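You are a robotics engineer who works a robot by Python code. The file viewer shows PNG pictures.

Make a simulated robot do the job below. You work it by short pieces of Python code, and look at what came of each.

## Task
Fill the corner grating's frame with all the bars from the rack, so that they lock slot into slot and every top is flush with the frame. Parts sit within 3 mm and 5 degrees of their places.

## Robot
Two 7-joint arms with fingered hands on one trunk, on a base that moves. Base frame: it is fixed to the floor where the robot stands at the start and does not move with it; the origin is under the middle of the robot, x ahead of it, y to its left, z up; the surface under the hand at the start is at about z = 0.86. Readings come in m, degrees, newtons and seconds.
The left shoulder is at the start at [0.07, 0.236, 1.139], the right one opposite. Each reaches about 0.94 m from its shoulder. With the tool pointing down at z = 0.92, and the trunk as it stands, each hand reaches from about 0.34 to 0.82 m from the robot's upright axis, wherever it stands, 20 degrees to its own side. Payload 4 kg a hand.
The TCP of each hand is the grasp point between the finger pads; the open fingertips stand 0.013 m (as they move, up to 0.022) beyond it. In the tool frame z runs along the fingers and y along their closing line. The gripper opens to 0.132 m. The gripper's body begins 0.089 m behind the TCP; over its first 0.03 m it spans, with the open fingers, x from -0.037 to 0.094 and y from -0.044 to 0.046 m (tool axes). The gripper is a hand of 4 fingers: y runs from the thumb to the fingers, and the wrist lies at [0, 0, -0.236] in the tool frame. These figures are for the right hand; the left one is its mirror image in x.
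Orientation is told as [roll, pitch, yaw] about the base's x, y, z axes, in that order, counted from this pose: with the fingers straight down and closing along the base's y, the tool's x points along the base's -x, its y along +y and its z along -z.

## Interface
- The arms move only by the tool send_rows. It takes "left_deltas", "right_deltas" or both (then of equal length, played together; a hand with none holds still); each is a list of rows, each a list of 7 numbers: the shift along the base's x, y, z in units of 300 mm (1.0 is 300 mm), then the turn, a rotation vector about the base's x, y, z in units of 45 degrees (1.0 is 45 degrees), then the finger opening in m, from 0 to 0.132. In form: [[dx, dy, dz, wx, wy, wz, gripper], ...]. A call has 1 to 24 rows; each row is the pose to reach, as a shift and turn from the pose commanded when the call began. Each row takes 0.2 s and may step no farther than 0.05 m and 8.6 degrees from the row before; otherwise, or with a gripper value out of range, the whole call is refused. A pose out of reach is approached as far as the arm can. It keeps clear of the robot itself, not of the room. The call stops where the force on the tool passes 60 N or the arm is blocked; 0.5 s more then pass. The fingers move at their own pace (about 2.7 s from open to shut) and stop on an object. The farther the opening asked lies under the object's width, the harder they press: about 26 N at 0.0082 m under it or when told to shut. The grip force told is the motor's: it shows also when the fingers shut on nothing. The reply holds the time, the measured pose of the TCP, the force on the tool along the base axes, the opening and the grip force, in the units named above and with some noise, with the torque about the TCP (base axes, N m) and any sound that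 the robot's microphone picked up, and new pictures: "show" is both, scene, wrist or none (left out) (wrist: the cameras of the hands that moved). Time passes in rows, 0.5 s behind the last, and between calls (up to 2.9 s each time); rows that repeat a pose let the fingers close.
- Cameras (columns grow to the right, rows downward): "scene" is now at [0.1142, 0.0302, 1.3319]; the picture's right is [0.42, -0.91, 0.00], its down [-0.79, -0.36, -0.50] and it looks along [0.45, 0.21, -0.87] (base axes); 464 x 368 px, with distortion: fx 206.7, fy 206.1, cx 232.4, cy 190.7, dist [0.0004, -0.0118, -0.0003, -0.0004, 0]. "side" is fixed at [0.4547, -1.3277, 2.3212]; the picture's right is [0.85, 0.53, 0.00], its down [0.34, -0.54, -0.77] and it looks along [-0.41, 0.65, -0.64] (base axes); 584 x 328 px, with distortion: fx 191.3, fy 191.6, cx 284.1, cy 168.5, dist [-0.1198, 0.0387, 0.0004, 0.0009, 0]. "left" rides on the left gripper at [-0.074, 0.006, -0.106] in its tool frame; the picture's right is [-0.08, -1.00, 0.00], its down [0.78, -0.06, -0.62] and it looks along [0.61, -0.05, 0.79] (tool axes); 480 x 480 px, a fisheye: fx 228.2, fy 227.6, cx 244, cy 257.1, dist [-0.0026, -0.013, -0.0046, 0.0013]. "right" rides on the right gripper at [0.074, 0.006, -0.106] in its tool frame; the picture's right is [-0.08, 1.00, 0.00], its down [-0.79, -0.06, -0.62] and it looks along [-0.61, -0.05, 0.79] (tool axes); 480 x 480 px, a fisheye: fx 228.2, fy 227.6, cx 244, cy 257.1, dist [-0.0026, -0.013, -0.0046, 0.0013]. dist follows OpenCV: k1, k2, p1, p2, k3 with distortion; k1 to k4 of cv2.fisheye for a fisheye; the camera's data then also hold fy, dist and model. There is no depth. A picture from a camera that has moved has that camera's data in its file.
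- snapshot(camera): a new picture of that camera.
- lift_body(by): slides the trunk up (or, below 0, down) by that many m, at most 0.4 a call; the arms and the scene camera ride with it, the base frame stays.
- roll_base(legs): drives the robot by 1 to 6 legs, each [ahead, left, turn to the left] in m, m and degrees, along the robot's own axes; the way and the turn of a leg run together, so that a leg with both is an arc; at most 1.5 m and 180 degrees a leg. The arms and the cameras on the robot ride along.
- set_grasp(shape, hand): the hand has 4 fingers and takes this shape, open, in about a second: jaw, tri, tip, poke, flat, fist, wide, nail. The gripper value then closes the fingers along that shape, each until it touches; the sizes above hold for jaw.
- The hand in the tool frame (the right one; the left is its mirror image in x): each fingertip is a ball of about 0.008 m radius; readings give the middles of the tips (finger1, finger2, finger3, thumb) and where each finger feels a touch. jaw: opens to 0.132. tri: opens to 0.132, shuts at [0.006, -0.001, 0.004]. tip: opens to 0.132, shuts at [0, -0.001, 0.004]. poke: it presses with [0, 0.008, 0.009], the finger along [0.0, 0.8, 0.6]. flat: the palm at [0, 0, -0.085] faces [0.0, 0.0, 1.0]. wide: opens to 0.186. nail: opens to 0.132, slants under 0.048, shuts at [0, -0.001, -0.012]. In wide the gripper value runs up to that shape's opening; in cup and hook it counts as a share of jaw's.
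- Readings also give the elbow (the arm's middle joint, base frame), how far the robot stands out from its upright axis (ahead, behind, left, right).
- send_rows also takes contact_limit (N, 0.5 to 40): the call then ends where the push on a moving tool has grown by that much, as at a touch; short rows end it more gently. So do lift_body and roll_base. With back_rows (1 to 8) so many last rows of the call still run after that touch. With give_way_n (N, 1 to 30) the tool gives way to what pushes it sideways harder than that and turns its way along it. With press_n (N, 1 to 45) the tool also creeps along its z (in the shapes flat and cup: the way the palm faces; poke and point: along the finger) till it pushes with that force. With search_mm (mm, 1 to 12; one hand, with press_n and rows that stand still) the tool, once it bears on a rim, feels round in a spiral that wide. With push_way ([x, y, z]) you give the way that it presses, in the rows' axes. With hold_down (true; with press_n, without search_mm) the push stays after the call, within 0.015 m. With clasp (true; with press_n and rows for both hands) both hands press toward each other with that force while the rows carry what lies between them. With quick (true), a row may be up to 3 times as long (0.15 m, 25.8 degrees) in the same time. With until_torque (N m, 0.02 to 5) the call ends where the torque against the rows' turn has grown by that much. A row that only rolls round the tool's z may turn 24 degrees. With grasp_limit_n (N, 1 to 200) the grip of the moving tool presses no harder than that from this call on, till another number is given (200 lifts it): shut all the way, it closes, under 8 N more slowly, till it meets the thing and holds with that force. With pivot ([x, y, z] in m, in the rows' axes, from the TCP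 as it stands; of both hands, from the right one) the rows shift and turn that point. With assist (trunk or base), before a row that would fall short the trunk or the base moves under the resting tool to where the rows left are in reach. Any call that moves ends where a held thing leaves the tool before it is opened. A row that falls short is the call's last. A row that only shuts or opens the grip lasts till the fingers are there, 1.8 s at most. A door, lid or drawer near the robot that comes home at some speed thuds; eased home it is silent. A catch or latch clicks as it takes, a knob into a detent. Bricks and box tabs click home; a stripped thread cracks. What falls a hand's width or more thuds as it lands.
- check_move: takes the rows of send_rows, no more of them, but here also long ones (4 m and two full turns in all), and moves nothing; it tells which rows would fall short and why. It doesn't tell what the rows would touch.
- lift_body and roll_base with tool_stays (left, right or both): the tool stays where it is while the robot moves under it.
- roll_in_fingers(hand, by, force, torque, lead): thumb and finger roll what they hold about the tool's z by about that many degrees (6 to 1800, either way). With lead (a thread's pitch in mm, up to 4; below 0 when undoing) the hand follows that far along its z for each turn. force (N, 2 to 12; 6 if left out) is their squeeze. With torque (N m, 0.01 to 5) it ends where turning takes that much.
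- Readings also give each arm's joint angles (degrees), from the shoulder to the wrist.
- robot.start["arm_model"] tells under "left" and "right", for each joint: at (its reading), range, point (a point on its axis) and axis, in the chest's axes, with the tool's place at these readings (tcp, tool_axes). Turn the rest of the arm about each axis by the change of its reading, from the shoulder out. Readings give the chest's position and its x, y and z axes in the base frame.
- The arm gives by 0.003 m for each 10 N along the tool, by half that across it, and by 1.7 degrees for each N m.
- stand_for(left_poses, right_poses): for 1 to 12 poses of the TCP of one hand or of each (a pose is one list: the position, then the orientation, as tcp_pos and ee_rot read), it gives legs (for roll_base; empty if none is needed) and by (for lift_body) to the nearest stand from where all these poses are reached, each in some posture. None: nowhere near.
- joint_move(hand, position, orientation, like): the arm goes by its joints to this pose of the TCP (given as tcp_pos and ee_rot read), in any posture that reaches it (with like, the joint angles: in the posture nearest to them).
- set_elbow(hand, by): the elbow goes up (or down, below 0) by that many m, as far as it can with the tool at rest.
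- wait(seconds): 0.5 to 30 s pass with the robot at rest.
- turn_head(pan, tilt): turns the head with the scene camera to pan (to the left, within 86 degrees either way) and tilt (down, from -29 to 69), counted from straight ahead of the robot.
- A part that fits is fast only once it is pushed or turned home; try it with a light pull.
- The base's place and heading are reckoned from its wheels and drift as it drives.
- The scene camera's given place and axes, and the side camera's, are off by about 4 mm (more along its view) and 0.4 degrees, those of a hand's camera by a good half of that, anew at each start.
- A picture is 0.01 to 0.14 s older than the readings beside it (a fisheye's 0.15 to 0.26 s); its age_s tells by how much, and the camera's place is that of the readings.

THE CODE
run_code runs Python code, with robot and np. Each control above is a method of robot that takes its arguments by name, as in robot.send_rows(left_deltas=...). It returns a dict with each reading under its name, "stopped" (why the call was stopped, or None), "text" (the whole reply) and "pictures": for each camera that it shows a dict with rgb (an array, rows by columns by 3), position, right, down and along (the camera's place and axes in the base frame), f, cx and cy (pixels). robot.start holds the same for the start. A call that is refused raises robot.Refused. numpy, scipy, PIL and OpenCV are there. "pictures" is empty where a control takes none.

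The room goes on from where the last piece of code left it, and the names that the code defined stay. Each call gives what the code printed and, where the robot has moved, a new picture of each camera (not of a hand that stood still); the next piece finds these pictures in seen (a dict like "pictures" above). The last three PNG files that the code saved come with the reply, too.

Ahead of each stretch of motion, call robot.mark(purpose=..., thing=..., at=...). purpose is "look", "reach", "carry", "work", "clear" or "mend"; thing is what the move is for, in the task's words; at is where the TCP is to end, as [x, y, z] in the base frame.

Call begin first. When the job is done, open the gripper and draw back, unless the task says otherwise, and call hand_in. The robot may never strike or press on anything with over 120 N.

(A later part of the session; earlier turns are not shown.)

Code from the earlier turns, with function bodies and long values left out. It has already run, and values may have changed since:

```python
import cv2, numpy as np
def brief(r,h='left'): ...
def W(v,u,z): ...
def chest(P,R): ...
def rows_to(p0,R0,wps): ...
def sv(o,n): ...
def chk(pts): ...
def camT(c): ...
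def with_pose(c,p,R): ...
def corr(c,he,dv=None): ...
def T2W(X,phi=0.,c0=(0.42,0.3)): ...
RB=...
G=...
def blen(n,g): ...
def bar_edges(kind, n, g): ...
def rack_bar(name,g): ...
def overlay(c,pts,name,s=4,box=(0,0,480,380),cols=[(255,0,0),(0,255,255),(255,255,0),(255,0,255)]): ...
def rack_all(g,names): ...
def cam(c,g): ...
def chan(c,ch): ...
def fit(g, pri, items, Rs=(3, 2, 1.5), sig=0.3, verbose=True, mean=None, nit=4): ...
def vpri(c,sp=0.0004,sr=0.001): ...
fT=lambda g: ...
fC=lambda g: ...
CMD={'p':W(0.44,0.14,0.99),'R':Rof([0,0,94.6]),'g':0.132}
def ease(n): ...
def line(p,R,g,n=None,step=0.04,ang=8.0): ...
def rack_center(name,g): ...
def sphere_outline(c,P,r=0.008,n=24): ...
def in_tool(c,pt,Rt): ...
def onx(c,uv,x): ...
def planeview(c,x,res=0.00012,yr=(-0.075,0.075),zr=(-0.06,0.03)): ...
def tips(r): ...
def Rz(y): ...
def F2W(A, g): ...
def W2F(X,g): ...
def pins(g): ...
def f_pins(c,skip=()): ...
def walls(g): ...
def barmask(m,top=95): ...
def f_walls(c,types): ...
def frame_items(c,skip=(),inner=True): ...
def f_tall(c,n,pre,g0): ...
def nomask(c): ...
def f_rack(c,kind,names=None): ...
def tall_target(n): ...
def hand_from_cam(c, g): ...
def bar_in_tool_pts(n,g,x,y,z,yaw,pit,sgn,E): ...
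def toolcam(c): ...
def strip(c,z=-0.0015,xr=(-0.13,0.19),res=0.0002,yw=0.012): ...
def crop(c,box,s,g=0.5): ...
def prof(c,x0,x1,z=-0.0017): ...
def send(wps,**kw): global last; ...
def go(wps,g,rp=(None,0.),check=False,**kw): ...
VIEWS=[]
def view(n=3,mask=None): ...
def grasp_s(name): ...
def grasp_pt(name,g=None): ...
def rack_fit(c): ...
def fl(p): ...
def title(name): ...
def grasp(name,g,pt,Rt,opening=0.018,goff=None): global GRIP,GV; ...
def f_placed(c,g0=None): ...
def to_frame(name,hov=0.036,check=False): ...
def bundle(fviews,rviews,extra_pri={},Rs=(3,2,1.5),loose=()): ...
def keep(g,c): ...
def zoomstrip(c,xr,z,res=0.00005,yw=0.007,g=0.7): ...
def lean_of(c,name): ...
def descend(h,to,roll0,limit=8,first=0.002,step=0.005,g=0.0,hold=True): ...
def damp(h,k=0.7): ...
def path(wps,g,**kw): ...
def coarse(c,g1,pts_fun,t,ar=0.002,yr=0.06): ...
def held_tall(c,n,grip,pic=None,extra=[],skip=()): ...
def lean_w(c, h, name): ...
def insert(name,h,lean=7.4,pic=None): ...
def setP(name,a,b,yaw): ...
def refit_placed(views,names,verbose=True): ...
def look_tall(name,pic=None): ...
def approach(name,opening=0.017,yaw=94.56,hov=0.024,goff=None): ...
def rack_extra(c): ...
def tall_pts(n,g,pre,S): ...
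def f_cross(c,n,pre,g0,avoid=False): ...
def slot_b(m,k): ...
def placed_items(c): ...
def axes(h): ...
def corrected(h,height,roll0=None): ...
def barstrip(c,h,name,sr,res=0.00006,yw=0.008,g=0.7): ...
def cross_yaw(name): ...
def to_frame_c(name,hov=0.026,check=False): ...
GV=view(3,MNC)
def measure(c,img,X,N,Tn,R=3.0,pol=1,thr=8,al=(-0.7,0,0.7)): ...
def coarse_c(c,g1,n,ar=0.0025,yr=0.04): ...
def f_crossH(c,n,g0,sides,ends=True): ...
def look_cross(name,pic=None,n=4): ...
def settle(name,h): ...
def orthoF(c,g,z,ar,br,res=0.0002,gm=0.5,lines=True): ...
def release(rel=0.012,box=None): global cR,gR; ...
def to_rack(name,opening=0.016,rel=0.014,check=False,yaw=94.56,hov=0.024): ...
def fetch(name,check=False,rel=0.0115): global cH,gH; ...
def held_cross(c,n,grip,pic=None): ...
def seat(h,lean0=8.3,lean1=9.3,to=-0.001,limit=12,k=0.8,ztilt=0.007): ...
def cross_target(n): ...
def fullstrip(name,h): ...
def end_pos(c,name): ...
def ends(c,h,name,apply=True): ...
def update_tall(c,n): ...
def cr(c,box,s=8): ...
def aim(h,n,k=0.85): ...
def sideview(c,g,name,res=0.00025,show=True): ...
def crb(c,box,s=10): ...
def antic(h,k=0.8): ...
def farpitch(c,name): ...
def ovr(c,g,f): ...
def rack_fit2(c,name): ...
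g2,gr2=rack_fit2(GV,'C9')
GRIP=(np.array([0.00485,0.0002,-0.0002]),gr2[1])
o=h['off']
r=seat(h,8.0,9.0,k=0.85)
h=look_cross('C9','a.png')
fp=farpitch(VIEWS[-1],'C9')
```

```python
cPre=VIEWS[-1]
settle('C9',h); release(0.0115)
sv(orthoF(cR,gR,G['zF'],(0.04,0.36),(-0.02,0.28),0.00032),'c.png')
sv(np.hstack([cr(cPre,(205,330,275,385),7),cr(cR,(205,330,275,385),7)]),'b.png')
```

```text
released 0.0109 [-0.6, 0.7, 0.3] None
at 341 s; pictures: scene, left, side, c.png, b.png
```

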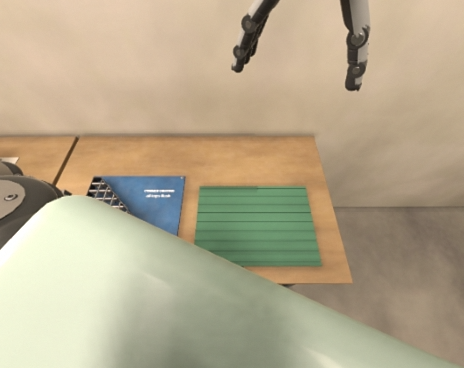

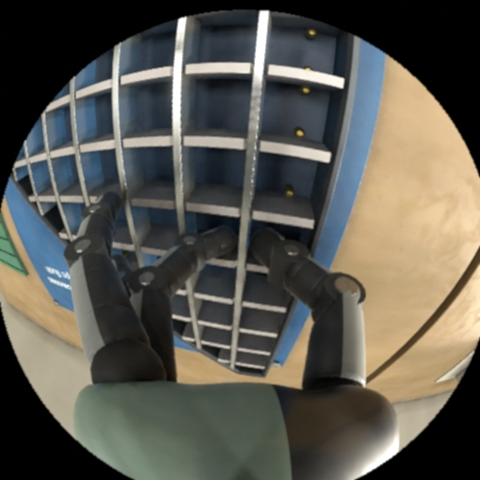

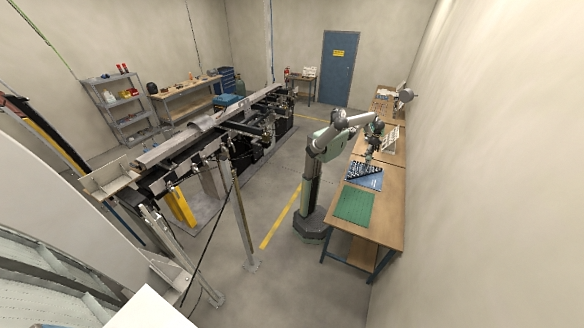

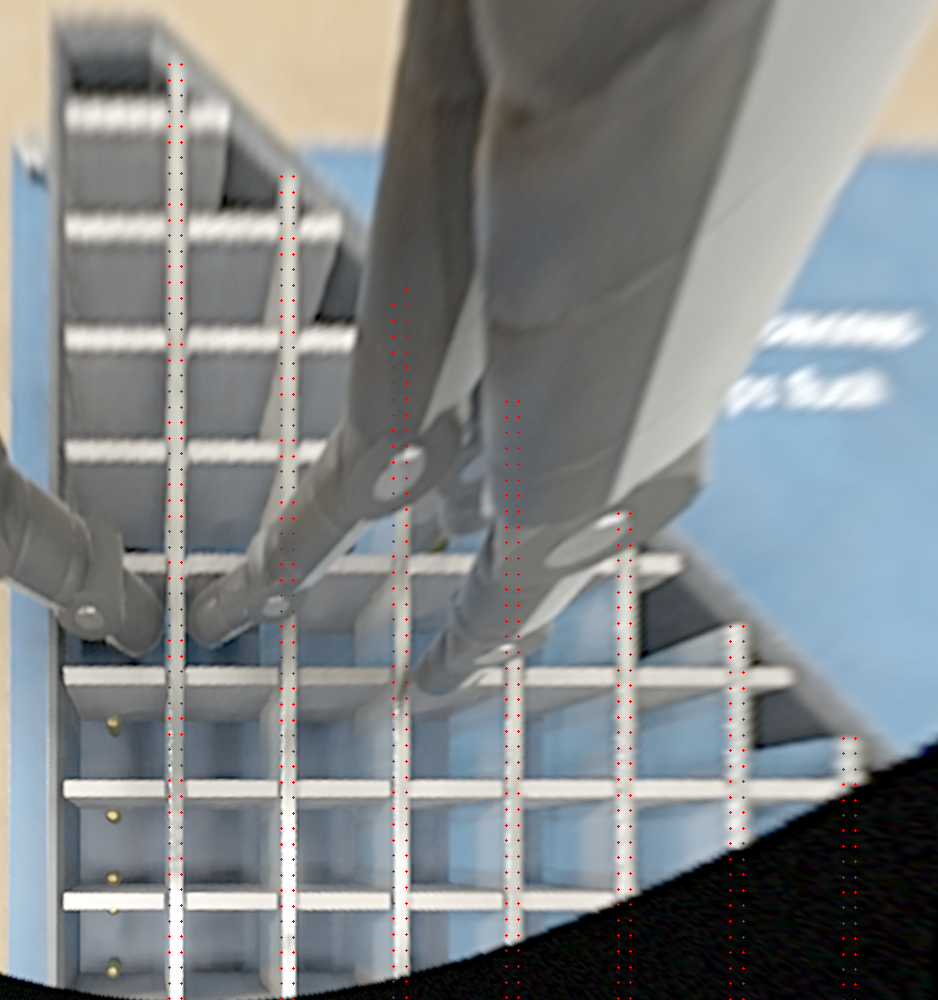

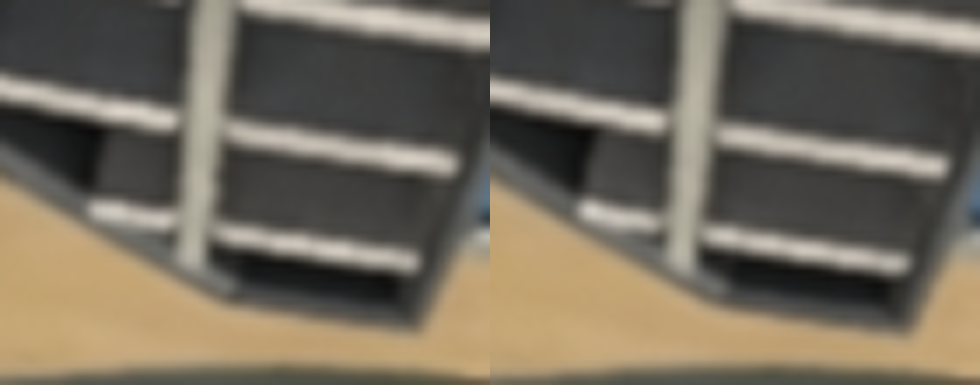

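```python
cR9,gR9=cR,gR
tgt=F2W(np.array([0.135,0.19,G['zF']+0.11]),G); p=CMD['p'].copy(); up=p.copy(); up[2]=0.94
robot.mark(purpose='clear',thing='corner grating',at=fl(tgt))
LEAND=0.0
r=go([(up,CMD['yaw'],0.025),(tgt,184.58)],lambda f:np.where(f>0.13,0.132,0.0115),check=True,acc=0.010); brief(r)
```

```text
10 every row is in reach
t 343.8 stopped None pos [0.3443, 0.5528, 0.9953] rot [0.2, -0.1, -175.4] F [0.3, -0.7, -0.3] T [0.01, -0.01, -0.03] w 0.1304 gf 0.1 q [65.0, 111.9, -103.0, 126.8, -54.5, -12.9, 34.0] chest [-0.0135, 0.1444, 1.439]
at 344 s; pictures: scene, left, side
```

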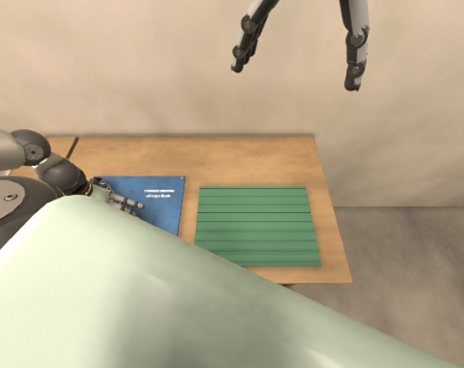

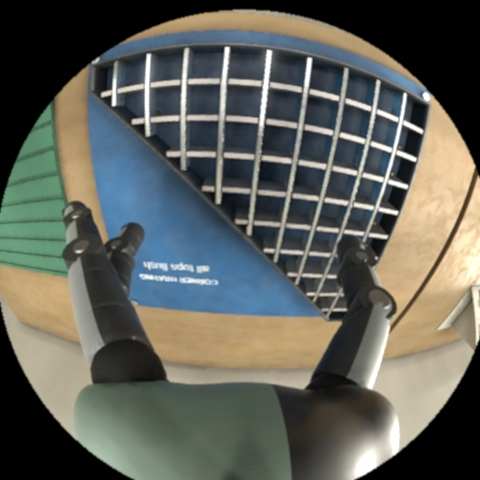

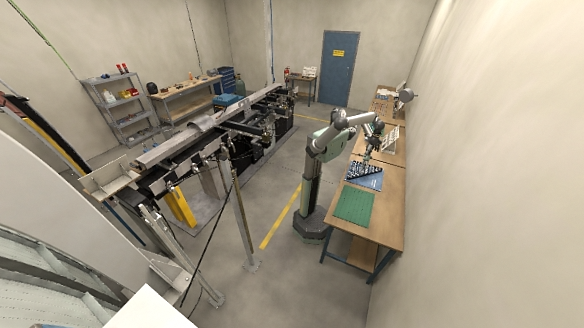

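```python
m=np.zeros((480,480),np.uint8); m[378:]=1
cv2.fillPoly(m,[np.array([(55,195),(100,195),(105,222),(150,215),(150,300),(175,385),(55,385)],np.int32),np.array([(332,230),(385,235),(402,300),(385,390),(300,390),(338,310)],np.int32)],1)
cZ=view(10,m); cZ['placed']=cZ['placed']-{'C1'}
gZ=fit(G,vpri(cZ,0.0015,0.004),frame_items(cZ)+placed_items(cZ),Rs=(5,2.5,1.5),verbose=False,nit=3)
rs=np.concatenate(gZ['_rs']); print(len(rs),np.median(np.abs(rs))*0.3,np.round([gZ[k]*1e3 for k in vpri(cZ)],1))
sv(orthoF(cZ,gZ,G['zF'],(-0.015,0.37),(-0.015,0.37),0.00034),'c.png')
sv(orthoF(cZ,gZ,G['zF'],(-0.012,0.10),(0.24,0.365),0.000125),'b.png')
```

```text
589 0.16848784607729633 [-0.4 -0.9  0.7  2.8  1.4 -0.4]
at 344 s; pictures: c.png, b.png
```

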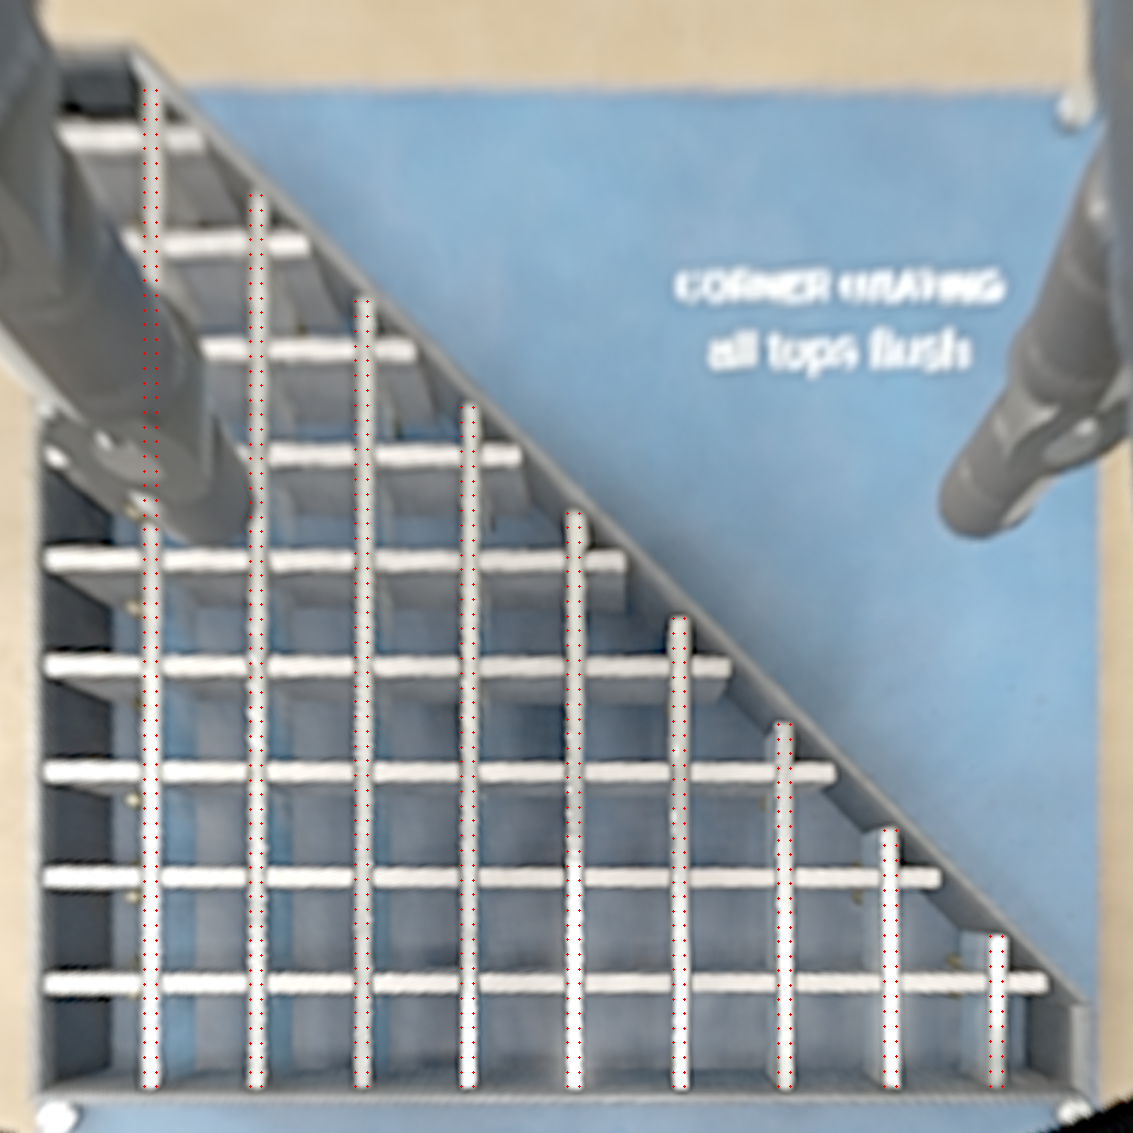

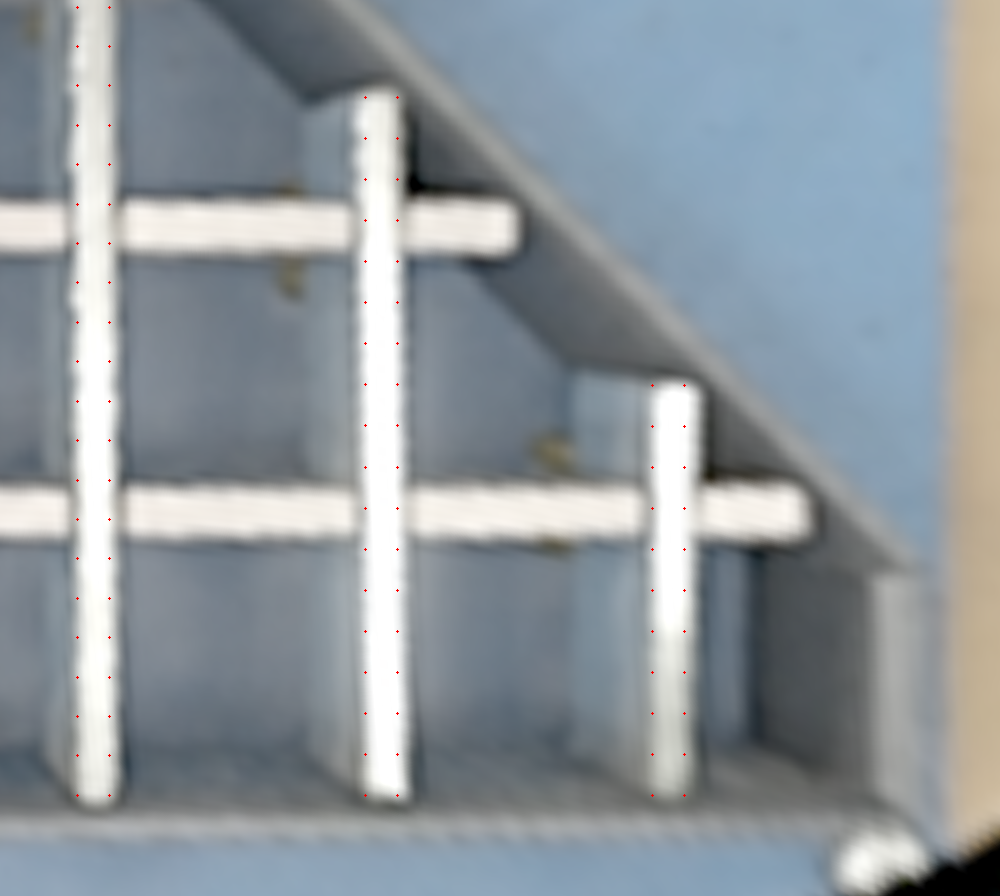

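```python
for v in VIEWS[74:]:
    A=W2F(v['position'],G); print(v['id'],np.round(A[:2],3),round(A[2]-G['zF'],3),sorted(x for x in v['placed'] if x[0]=='C')[-1:],end=' | ')
```

```text
V74 [0.133 0.26 ] 0.104 ['C2'] | V75 [0.133 0.26 ] 0.104 ['C2'] | V76 [0.045 0.474] 0.116 ['C3'] | V77 [0.045 0.473] 0.093 ['C3'] | V78 [0.011 0.209] 0.131 ['C3'] | V79 [0.012 0.208] 0.13 ['C3'] | V80 [0.012 0.206] 0.117 ['C3'] | V81 [0.011 0.205] 0.104 ['C3'] | V82 [0.012 0.205] 0.104 ['C3'] | V83 [0.272 0.718] 0.116 ['C4'] | V84 [0.272 0.718] 0.092 ['C4'] | V85 [0.02  0.171] 0.132 ['C4'] | V86 [0.02  0.171] 0.118 ['C4'] | V87 [0.021 0.167] 0.103 ['C4'] | V88 [0.021 0.167] 0.103 ['C4'] | V89 [0.198 0.511] 0.116 ['C5'] | V90 [0.196 0.507] 0.093 ['C5'] | V91 [0.049 0.135] 0.131 ['C5'] | V92 [0.048 0.136] 0.118 ['C5'] | V93 [0.049 0.134] 0.105 ['C5'] | V94 [0.049 0.133] 0.105 ['C5'] | V95 [0.083 0.683] 0.119 ['C6'] | V96 [0.082 0.68 ] 0.092 ['C6'] | V97 [0.057 0.1  ] 0.13 ['C6'] | V98 [0.055 0.098] 0.117 ['C6'] | V99 [0.055 0.098] 0.117 ['C6'] | V100 [0.056 0.096] 0.102 ['C6'] | V101 [0.056 0.096] 0.103 ['C6'] | V102 [0.006 0.671] 0.116 ['C7'] | V103 [0.008 0.671] 0.093 ['C7'] | V104 [0.083 0.065] 0.13 ['C7'] | V105 [0.086 0.063] 0.12 ['C7'] | V106 [0.086 0.06 ] 0.106 ['C7'] | V107 [0.085 0.059] 0.104 ['C7'] | V108 [0.122 0.645] 0.114 ['C8'] | V109 [0.121 0.645] 0.092 ['C8'] | V110 [0.093 0.027] 0.13 ['C8'] | V111 [0.089 0.026] 0.115 ['C8'] | V112 [0.09  0.024] 0.102 ['C8'] | V113 [0.09  0.024] 0.102 ['C8'] | V114 [0.061 0.197] 0.214 ['C9'] |
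at 344 s; pictures: none, as the robot has not moved
```

```python
def vfit(v,skip=('C1',)):
    c=dict(v); c['placed']=c['placed']-set(skip)
    g=fit(G,vpri(c,0.0015,0.004),frame_items(c)+placed_items(c),Rs=(5,2.5,1.5),verbose=False,nit=2)
    return {k:g[k] for k in vpri(c)}
GA=dict(G)
for i in (75,79,82,85,88,91,94,97,101,104,107,110,113,114): GA.update(vfit(VIEWS[i]))
def barfit(nm,ids):
    n=RB[nm][2]; pre='P'+nm; g=dict(GA); g[pre+'yaw']=0.0; g['bq']=G['bias']
    pri={pre+'a':0.002,pre+'b':0.002,pre+'z':0.003,pre+'yaw':0.05,pre+'pit':0.08,'bq':0.3}
    f=f_cross(None,n,pre,G,True)
    it=[(VIEWS[i],f,'R',1,'bq') for i in ids]
    g=fit(g,pri,it,Rs=(3,2,1.5),verbose=False,nit=3); a,b=cross_target(n); sd=g['_sd']
    print(nm,'across %.2f along %.2f top %.2f(%.2f) mm yaw %.2f pitch %.2f(%.2f) deg'%((g[pre+'a']-a)*1e3,(g[pre+'b']-b)*1e3,(g[pre+'z']-G['zF'])*1e3,sd[pre+'z']*1e3,np.degrees(g[pre+'yaw']),np.degrees(g[pre+'pit']),np.degrees(sd[pre+'pit'])),[(len(r),round(float(np.median(np.abs(r))*0.3),2)) for r in g['_rs'] if len(r)],round(g['bq'],2))
    return g
g1=barfit('C1',(79,82,85,88,91,114)); barfit('C1',(79,82,114)); barfit('C1',(85,88,114))
barfit('C2',(79,82,85,88,91,94,114)); barfit('C3',(79,82,85,88,91,94,97,114)); barfit('C4',(85,88,91,94,97,101,114)); barfit('C5',(91,94,97,101,104,114)); barfit('C6',(97,101,104,107,110,114)); barfit('C7',(104,107,110,113,114)); barfit('C8',(110,113,114)); barfit('C9',(113,114))
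sv(np.hstack([orthoF(VIEWS[i],GA,G['zF'],(-0.008,0.062),(0.305,0.345),0.00014) for i in (79,82,85,88,114)]),'b.png')
```

```text
C1 across 1.03 along -0.90 top -0.27(0.30) mm yaw -1.67 pitch 3.53(0.96) deg [(6, 0.23), (6, 0.15), (6, 0.19), (5, 0.16), (3, 0.17), (6, 0.16)] 0.54
C1 across 0.91 along -0.72 top -0.14(0.43) mm yaw -0.53 pitch 2.03(1.36) deg [(6, 0.19), (6, 0.12), (6, 0.2)] 0.51
C1 across 0.98 along -0.88 top -0.27(0.33) mm yaw -1.14 pitch 3.22(1.07) deg [(6, 0.16), (5, 0.13), (6, 0.15)] 0.55
C2 across 0.35 along -0.15 top 0.23(0.14) mm yaw -0.74 pitch 0.03(0.32) deg [(12, 0.16), (10, 0.37), (9, 0.08), (9, 0.15), (8, 0.09), (7, 0.07), (12, 0.13)] 0.59
C3 across 0.45 along -0.53 top 0.11(0.11) mm yaw -0.52 pitch 0.23(0.22) deg [(11, 0.14), (9, 0.23), (13, 0.06), (9, 0.09), (12, 0.13), (9, 0.16), (8, 0.07), (14, 0.13)] 0.61
C4 across 0.77 along -0.55 top -0.11(0.09) mm yaw -0.19 pitch -0.15(0.13) deg [(14, 0.12), (12, 0.16), (17, 0.11), (12, 0.05), (10, 0.1), (8, 0.12), (17, 0.16)] 0.64
C5 across 0.32 along -0.62 top -0.16(0.09) mm yaw 0.16 pitch -0.10(0.10) deg [(15, 0.12), (15, 0.08), (17, 0.08), (10, 0.09), (10, 0.15), (22, 0.09)] 0.58
C6 across 0.39 along 0.18 top -0.06(0.07) mm yaw 0.28 pitch -0.11(0.08) deg [(20, 0.12), (18, 0.19), (16, 0.13), (11, 0.12), (12, 0.12), (24, 0.1)] 0.55
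C7 across 0.54 along 0.08 top -0.19(0.07) mm yaw 0.26 pitch -0.08(0.07) deg [(20, 0.13), (21, 0.22), (19, 0.1), (10, 0.1), (30, 0.13)] 0.52
C8 across 0.16 along -0.06 top -0.25(0.08) mm yaw 0.12 pitch -0.05(0.06) deg [(25, 0.1), (21, 0.15), (28, 0.07)] 0.48
C9 across -0.18 along 0.11 top -0.70(1.60) mm yaw 0.04 pitch -0.24(0.83) deg [(24, 0.06)] 0.51
at 344 s; pictures: b.png
```

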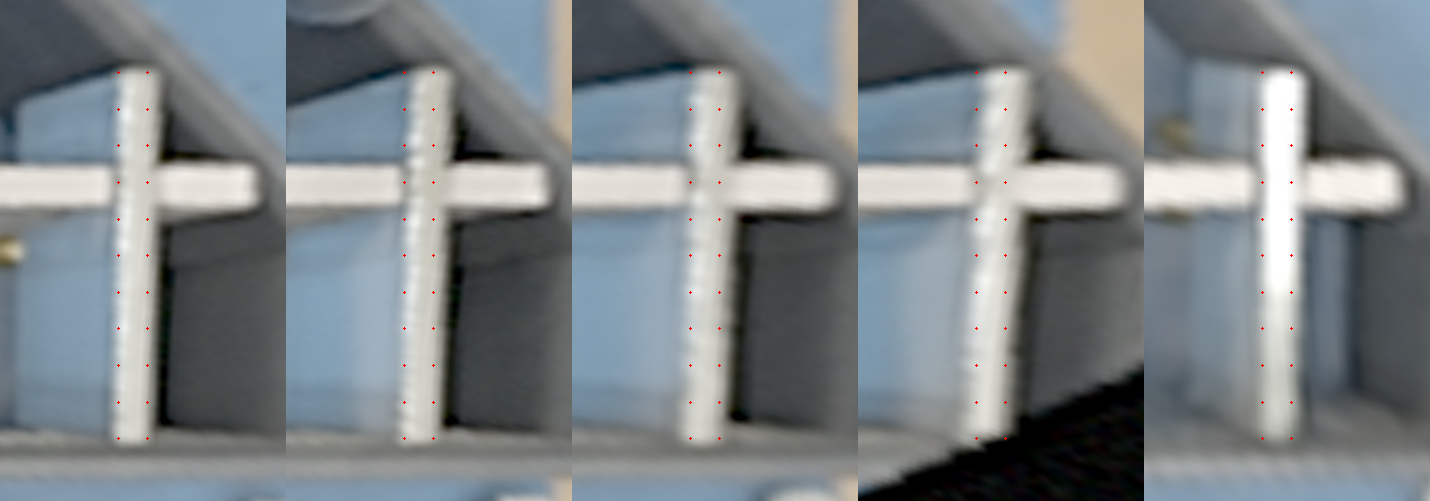

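```python
def dense(pre,n,ss,sides=(1,-1),ends_=True):
    def fun(g):
        L=blen(n,g); E=[(s,q*g['tC']/2,0,q) for s in ss for q in sides]
        if ends_: E+=[(0,q,-1,0) for q in (-0.0007,0.0007)]+[(L,q,1,0) for q in (-0.0007,0.0007)]
        E=np.array(E,float); X=tall_pts(n,g,pre,E)
        return X,tall_pts(n,g,pre,E[:,:2]+1e-3*E[:,2:])-X,tall_pts(n,g,pre,E[:,:2]+1e-3*np.c_[E[:,3],-E[:,2]])-X
    return fun
def barfit2(nm,ids,ss,sides=(1,-1),ends_=True):
    n=RB[nm][2]; pre='P'+nm; g=dict(GA); g[pre+'yaw']=0.0; g['bq']=G['bias']
    pri={pre+'a':0.002,pre+'b':0.002,pre+'z':0.003,pre+'yaw':0.05,pre+'pit':0.1,'bq':0.3}
    for i in ids: pri.update({'V%d_%d'%(i,j):0.00015 for j in (0,1)})
    f=dense(pre,n,ss,sides,ends_); it=[(VIEWS[i],f,'R',1,'bq') for i in ids]
    g=fit(g,pri,it,Rs=(3,2,1.5),verbose=False,nit=3); a,b=cross_target(n); sd=g['_sd']
    print(nm,ids,sides,'across %.2f along %.2f top %.2f(%.2f) mm yaw %.2f pitch %.2f(%.2f) deg'%((g[pre+'a']-a)*1e3,(g[pre+'b']-b)*1e3,(g[pre+'z']-G['zF'])*1e3,sd[pre+'z']*1e3,np.degrees(g[pre+'yaw']),np.degrees(g[pre+'pit']),np.degrees(sd[pre+'pit'])),[(len(r),round(float(np.median(np.abs(r))*0.3),2)) for r in g['_rs'] if len(r)])
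    return g
for i in (78,80,81,86,87): GA.update(vfit(VIEWS[i]))
ss=np.r_[np.arange(0.003,0.0295,0.0015),np.arange(0.041,0.0485,0.0015)]
allv=(78,79,80,81,82,85,86,87,88,114)
for ids in (allv,(78,79,80,81,82),(85,86,87,88),(79,82,114),(85,88,114)):
    for sides in ((1,-1),(1,),(-1,)): barfit2('C1',ids,ss,sides)
for sides in ((1,-1),(1,),(-1,)): barfit2('C2',allv,np.r_[np.arange(0.003,0.0295,0.0015),np.arange(0.041,0.06,0.0015)],sides,False)
```

```text
C1 (78, 79, 80, 81, 82, 85, 86, 87, 88, 114) (1, -1) across 1.22 along -0.86 top -0.35(0.15) mm yaw -1.49 pitch 3.00(0.33) deg [(50, 0.09), (50, 0.06), (50, 0.11), (50, 0.09), (50, 0.13), (50, 0.08), (45, 0.13), (31, 0.11), (31, 0.1), (50, 0.22)]
C1 (78, 79, 80, 81, 82, 85, 86, 87, 88, 114) (1,) across 0.86 along -0.79 top 0.59(0.21) mm yaw -0.56 pitch 2.28(0.44) deg [(27, 0.1), (27, 0.05), (27, 0.07), (27, 0.06), (27, 0.1), (27, 0.07), (22, 0.13), (16, 0.08), (16, 0.03), (27, 0.14)]
C1 (78, 79, 80, 81, 82, 85, 86, 87, 88, 114) (-1,) across 0.59 along -0.90 top -0.15(0.17) mm yaw -2.44 pitch 3.75(0.43) deg [(27, 0.08), (27, 0.04), (27, 0.05), (27, 0.1), (27, 0.09), (27, 0.09), (24, 0.1), (17, 0.12), (18, 0.13), (27, 0.08)]
C1 (78, 79, 80, 81, 82) (1, -1) across 1.64 along -0.67 top -0.80(0.28) mm yaw -0.95 pitch 2.31(0.67) deg [(50, 0.08), (50, 0.07), (50, 0.09), (50, 0.07), (50, 0.09)]
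C1 (78, 79, 80, 81, 82) (1,) across 0.60 along -0.90 top 0.97(0.50) mm yaw -0.70 pitch 2.27(0.90) deg [(27, 0.08), (27, 0.07), (27, 0.08), (27, 0.06), (27, 0.07)]
C1 (78, 79, 80, 81, 82) (-1,) across -0.32 along -1.02 top 0.63(0.48) mm yaw -2.27 pitch 3.51(0.93) deg [(27, 0.07), (27, 0.05), (27, 0.07), (27, 0.07), (27, 0.09)]
C1 (85, 86, 87, 88) (1, -1) across 1.72 along -1.01 top -0.68(0.42) mm yaw -2.92 pitch 4.29(1.01) deg [(50, 0.07), (45, 0.1), (31, 0.11), (31, 0.07)]
C1 (85, 86, 87, 88) (1,) across 1.45 along -0.82 top -0.08(0.58) mm yaw -1.41 pitch 3.21(1.26) deg [(27, 0.09), (23, 0.12), (16, 0.1), (16, 0.06)]
C1 (85, 86, 87, 88) (-1,) across 0.78 along -0.97 top -0.26(0.48) mm yaw -2.99 pitch 4.26(1.24) deg [(27, 0.08), (24, 0.09), (17, 0.1), (18, 0.13)]
C1 (79, 82, 114) (1, -1) across 0.92 along -0.69 top -0.13(0.29) mm yaw -0.25 pitch 1.62(0.54) deg [(50, 0.08), (50, 0.14), (50, 0.2)]
C1 (79, 82, 114) (1,) across 0.68 along -0.64 top 0.78(0.33) mm yaw 0.72 pitch 0.92(0.67) deg [(27, 0.04), (27, 0.07), (27, 0.06)]
C1 (79, 82, 114) (-1,) across 0.39 along -0.79 top 0.02(0.37) mm yaw -1.75 pitch 3.00(0.68) deg [(27, 0.04), (27, 0.09), (27, 0.05)]
C1 (85, 88, 114) (1, -1) across 0.89 along -0.88 top -0.09(0.23) mm yaw -1.04 pitch 2.76(0.46) deg [(50, 0.15), (31, 0.11), (50, 0.16)]
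C1 (85, 88, 114) (1,) across 0.96 along -0.58 top 0.49(0.27) mm yaw 0.33 pitch 1.70(0.61) deg [(27, 0.07), (16, 0.05), (27, 0.06)]
C1 (85, 88, 114) (-1,) across 0.74 along -0.77 top -0.37(0.25) mm yaw -2.10 pitch 3.56(0.60) deg [(27, 0.1), (18, 0.14), (27, 0.05)]
C2 (78, 79, 80, 81, 82, 85, 86, 87, 88, 114) (1, -1) across 0.19 along 0.27 top 0.43(0.21) mm yaw -1.10 pitch 0.38(0.16) deg [(62, 0.1), (62, 0.07), (62, 0.07), (57, 0.07), (60, 0.07), (62, 0.06), (62, 0.08), (62, 0.1), (62, 0.08), (62, 0.16)]
C2 (78, 79, 80, 81, 82, 85, 86, 87, 88, 114) (1,) across 0.40 along -0.21 top 0.66(0.23) mm yaw -0.86 pitch 0.24(0.23) deg [(31, 0.05), (31, 0.1), (31, 0.05), (29, 0.07), (29, 0.04), (31, 0.06), (31, 0.07), (31, 0.08), (31, 0.06), (31, 0.08)]
C2 (78, 79, 80, 81, 82, 85, 86, 87, 88, 114) (-1,) across 0.30 along -0.26 top 0.17(0.24) mm yaw -1.18 pitch 0.33(0.23) deg [(31, 0.08), (31, 0.08), (31, 0.11), (28, 0.07), (31, 0.08), (31, 0.08), (31, 0.1), (31, 0.14), (31, 0.14), (31, 0.08)]
at 344 s; pictures: none, as the robot has not moved
```

```python
for n in range(1,10):
    pre='PT%d'%n; g=dict(GA); g['bq']=G['bias']; L=blen(n,G)
    ss=[s for s in np.arange(0.003,L-0.002,0.003) if abs((s-G['a']+G['p']/2)%G['p']-G['p']/2)>0.007]
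    def fun(g,n=n,pre=pre,ss=ss):
        E=np.array([(s,q*g['tT']/2,0,q) for s in ss for q in (1,-1)],float); X=tall_pts(n,g,pre,E)
        return X,tall_pts(n,g,pre,E[:,:2]+1e-3*E[:,2:])-X,tall_pts(n,g,pre,E[:,:2]+1e-3*np.c_[E[:,3],-E[:,2]])-X
    pri={pre+'a':0.002,pre+'z':0.003,pre+'yaw':0.03,pre+'pit':0.03,'bq':0.3}
    it=[(VIEWS[i],fun,'R',1,'bq') for i in (82,88,94,101,107,110,113,114)]
    g=fit(g,pri,it,Rs=(2.5,1.5),verbose=False,nit=3); a,b=tall_target(n); sd=g['_sd']
    print('T%d across %.2f along %.2f top %.2f(%.2f) yaw %.2f pitch %.2f(%.2f)'%(n,(g[pre+'a']-a)*1e3,(g[pre+'b']-b)*1e3,(g[pre+'z']-G['zF'])*1e3,sd[pre+'z']*1e3,np.degrees(g[pre+'yaw']),np.degrees(g[pre+'pit']),np.degrees(sd[pre+'pit'])),sum(len(r) for r in g['_rs']))
sv(cr(cZ,(70,25,450,335),3),'b.png')
```

```text
T1 across -0.07 along 0.64 top -0.09(0.33) yaw 0.17 pitch -0.35(0.73) 34
T2 across -0.14 along 0.21 top -0.07(0.19) yaw 0.67 pitch -0.26(0.44) 120
T3 across 0.19 along 0.84 top -0.16(0.15) yaw -0.01 pitch -0.20(0.25) 181
T4 across 0.29 along 1.09 top -0.20(0.09) yaw -0.32 pitch 0.05(0.11) 242
T5 across 0.23 along 0.94 top -0.08(0.07) yaw -0.13 pitch -0.04(0.07) 253
T6 across 0.16 along -0.00 top -0.19(0.05) yaw -0.08 pitch -0.07(0.04) 455
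T7 across 0.06 along -0.23 top -0.01(0.04) yaw -0.04 pitch -0.04(0.03) 663
T8 across 0.09 along -0.32 top 0.22(0.03) yaw -0.02 pitch -0.06(0.02) 778
T9 across 0.09 along -0.27 top 0.22(0.05) yaw 0.06 pitch 0.02(0.03) 619
at 344 s; pictures: b.png
```

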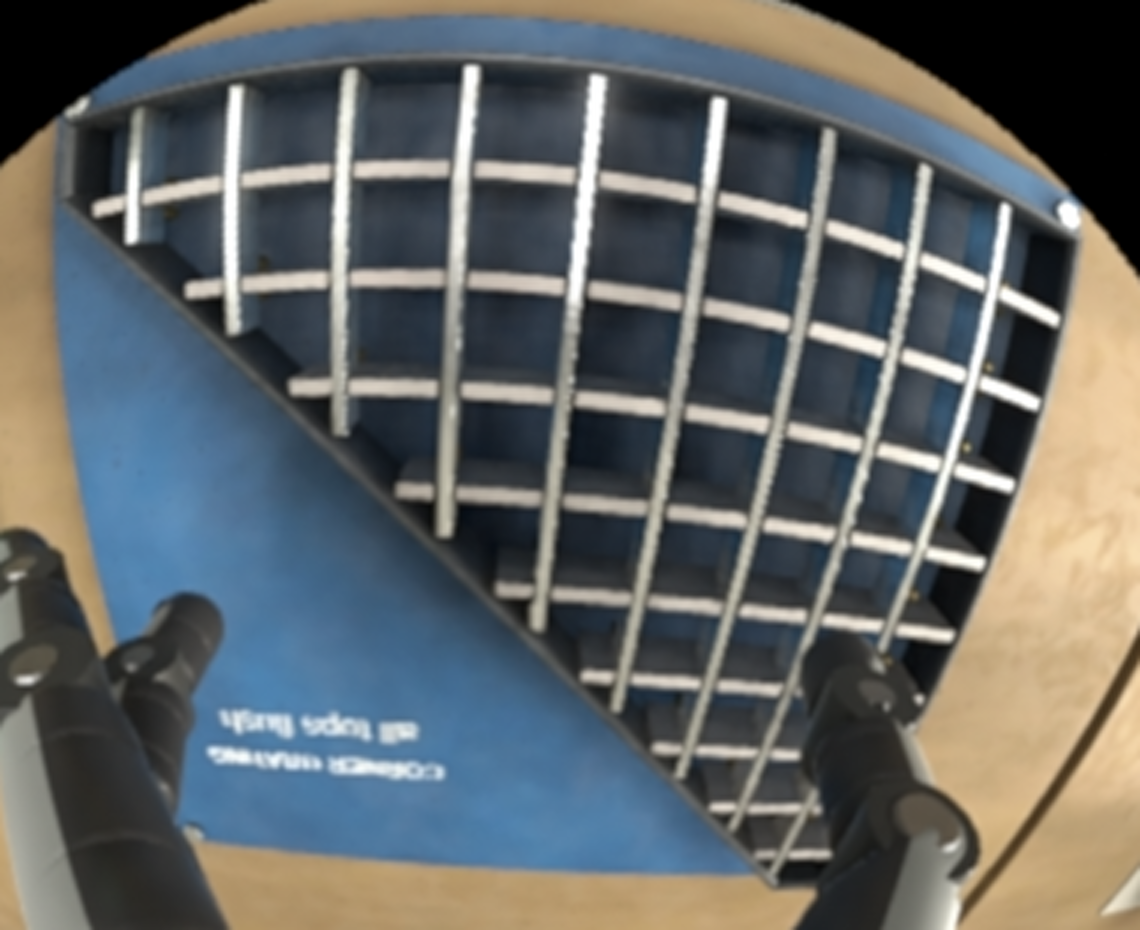

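Request:
hand_in()

```text
Handed in.
```

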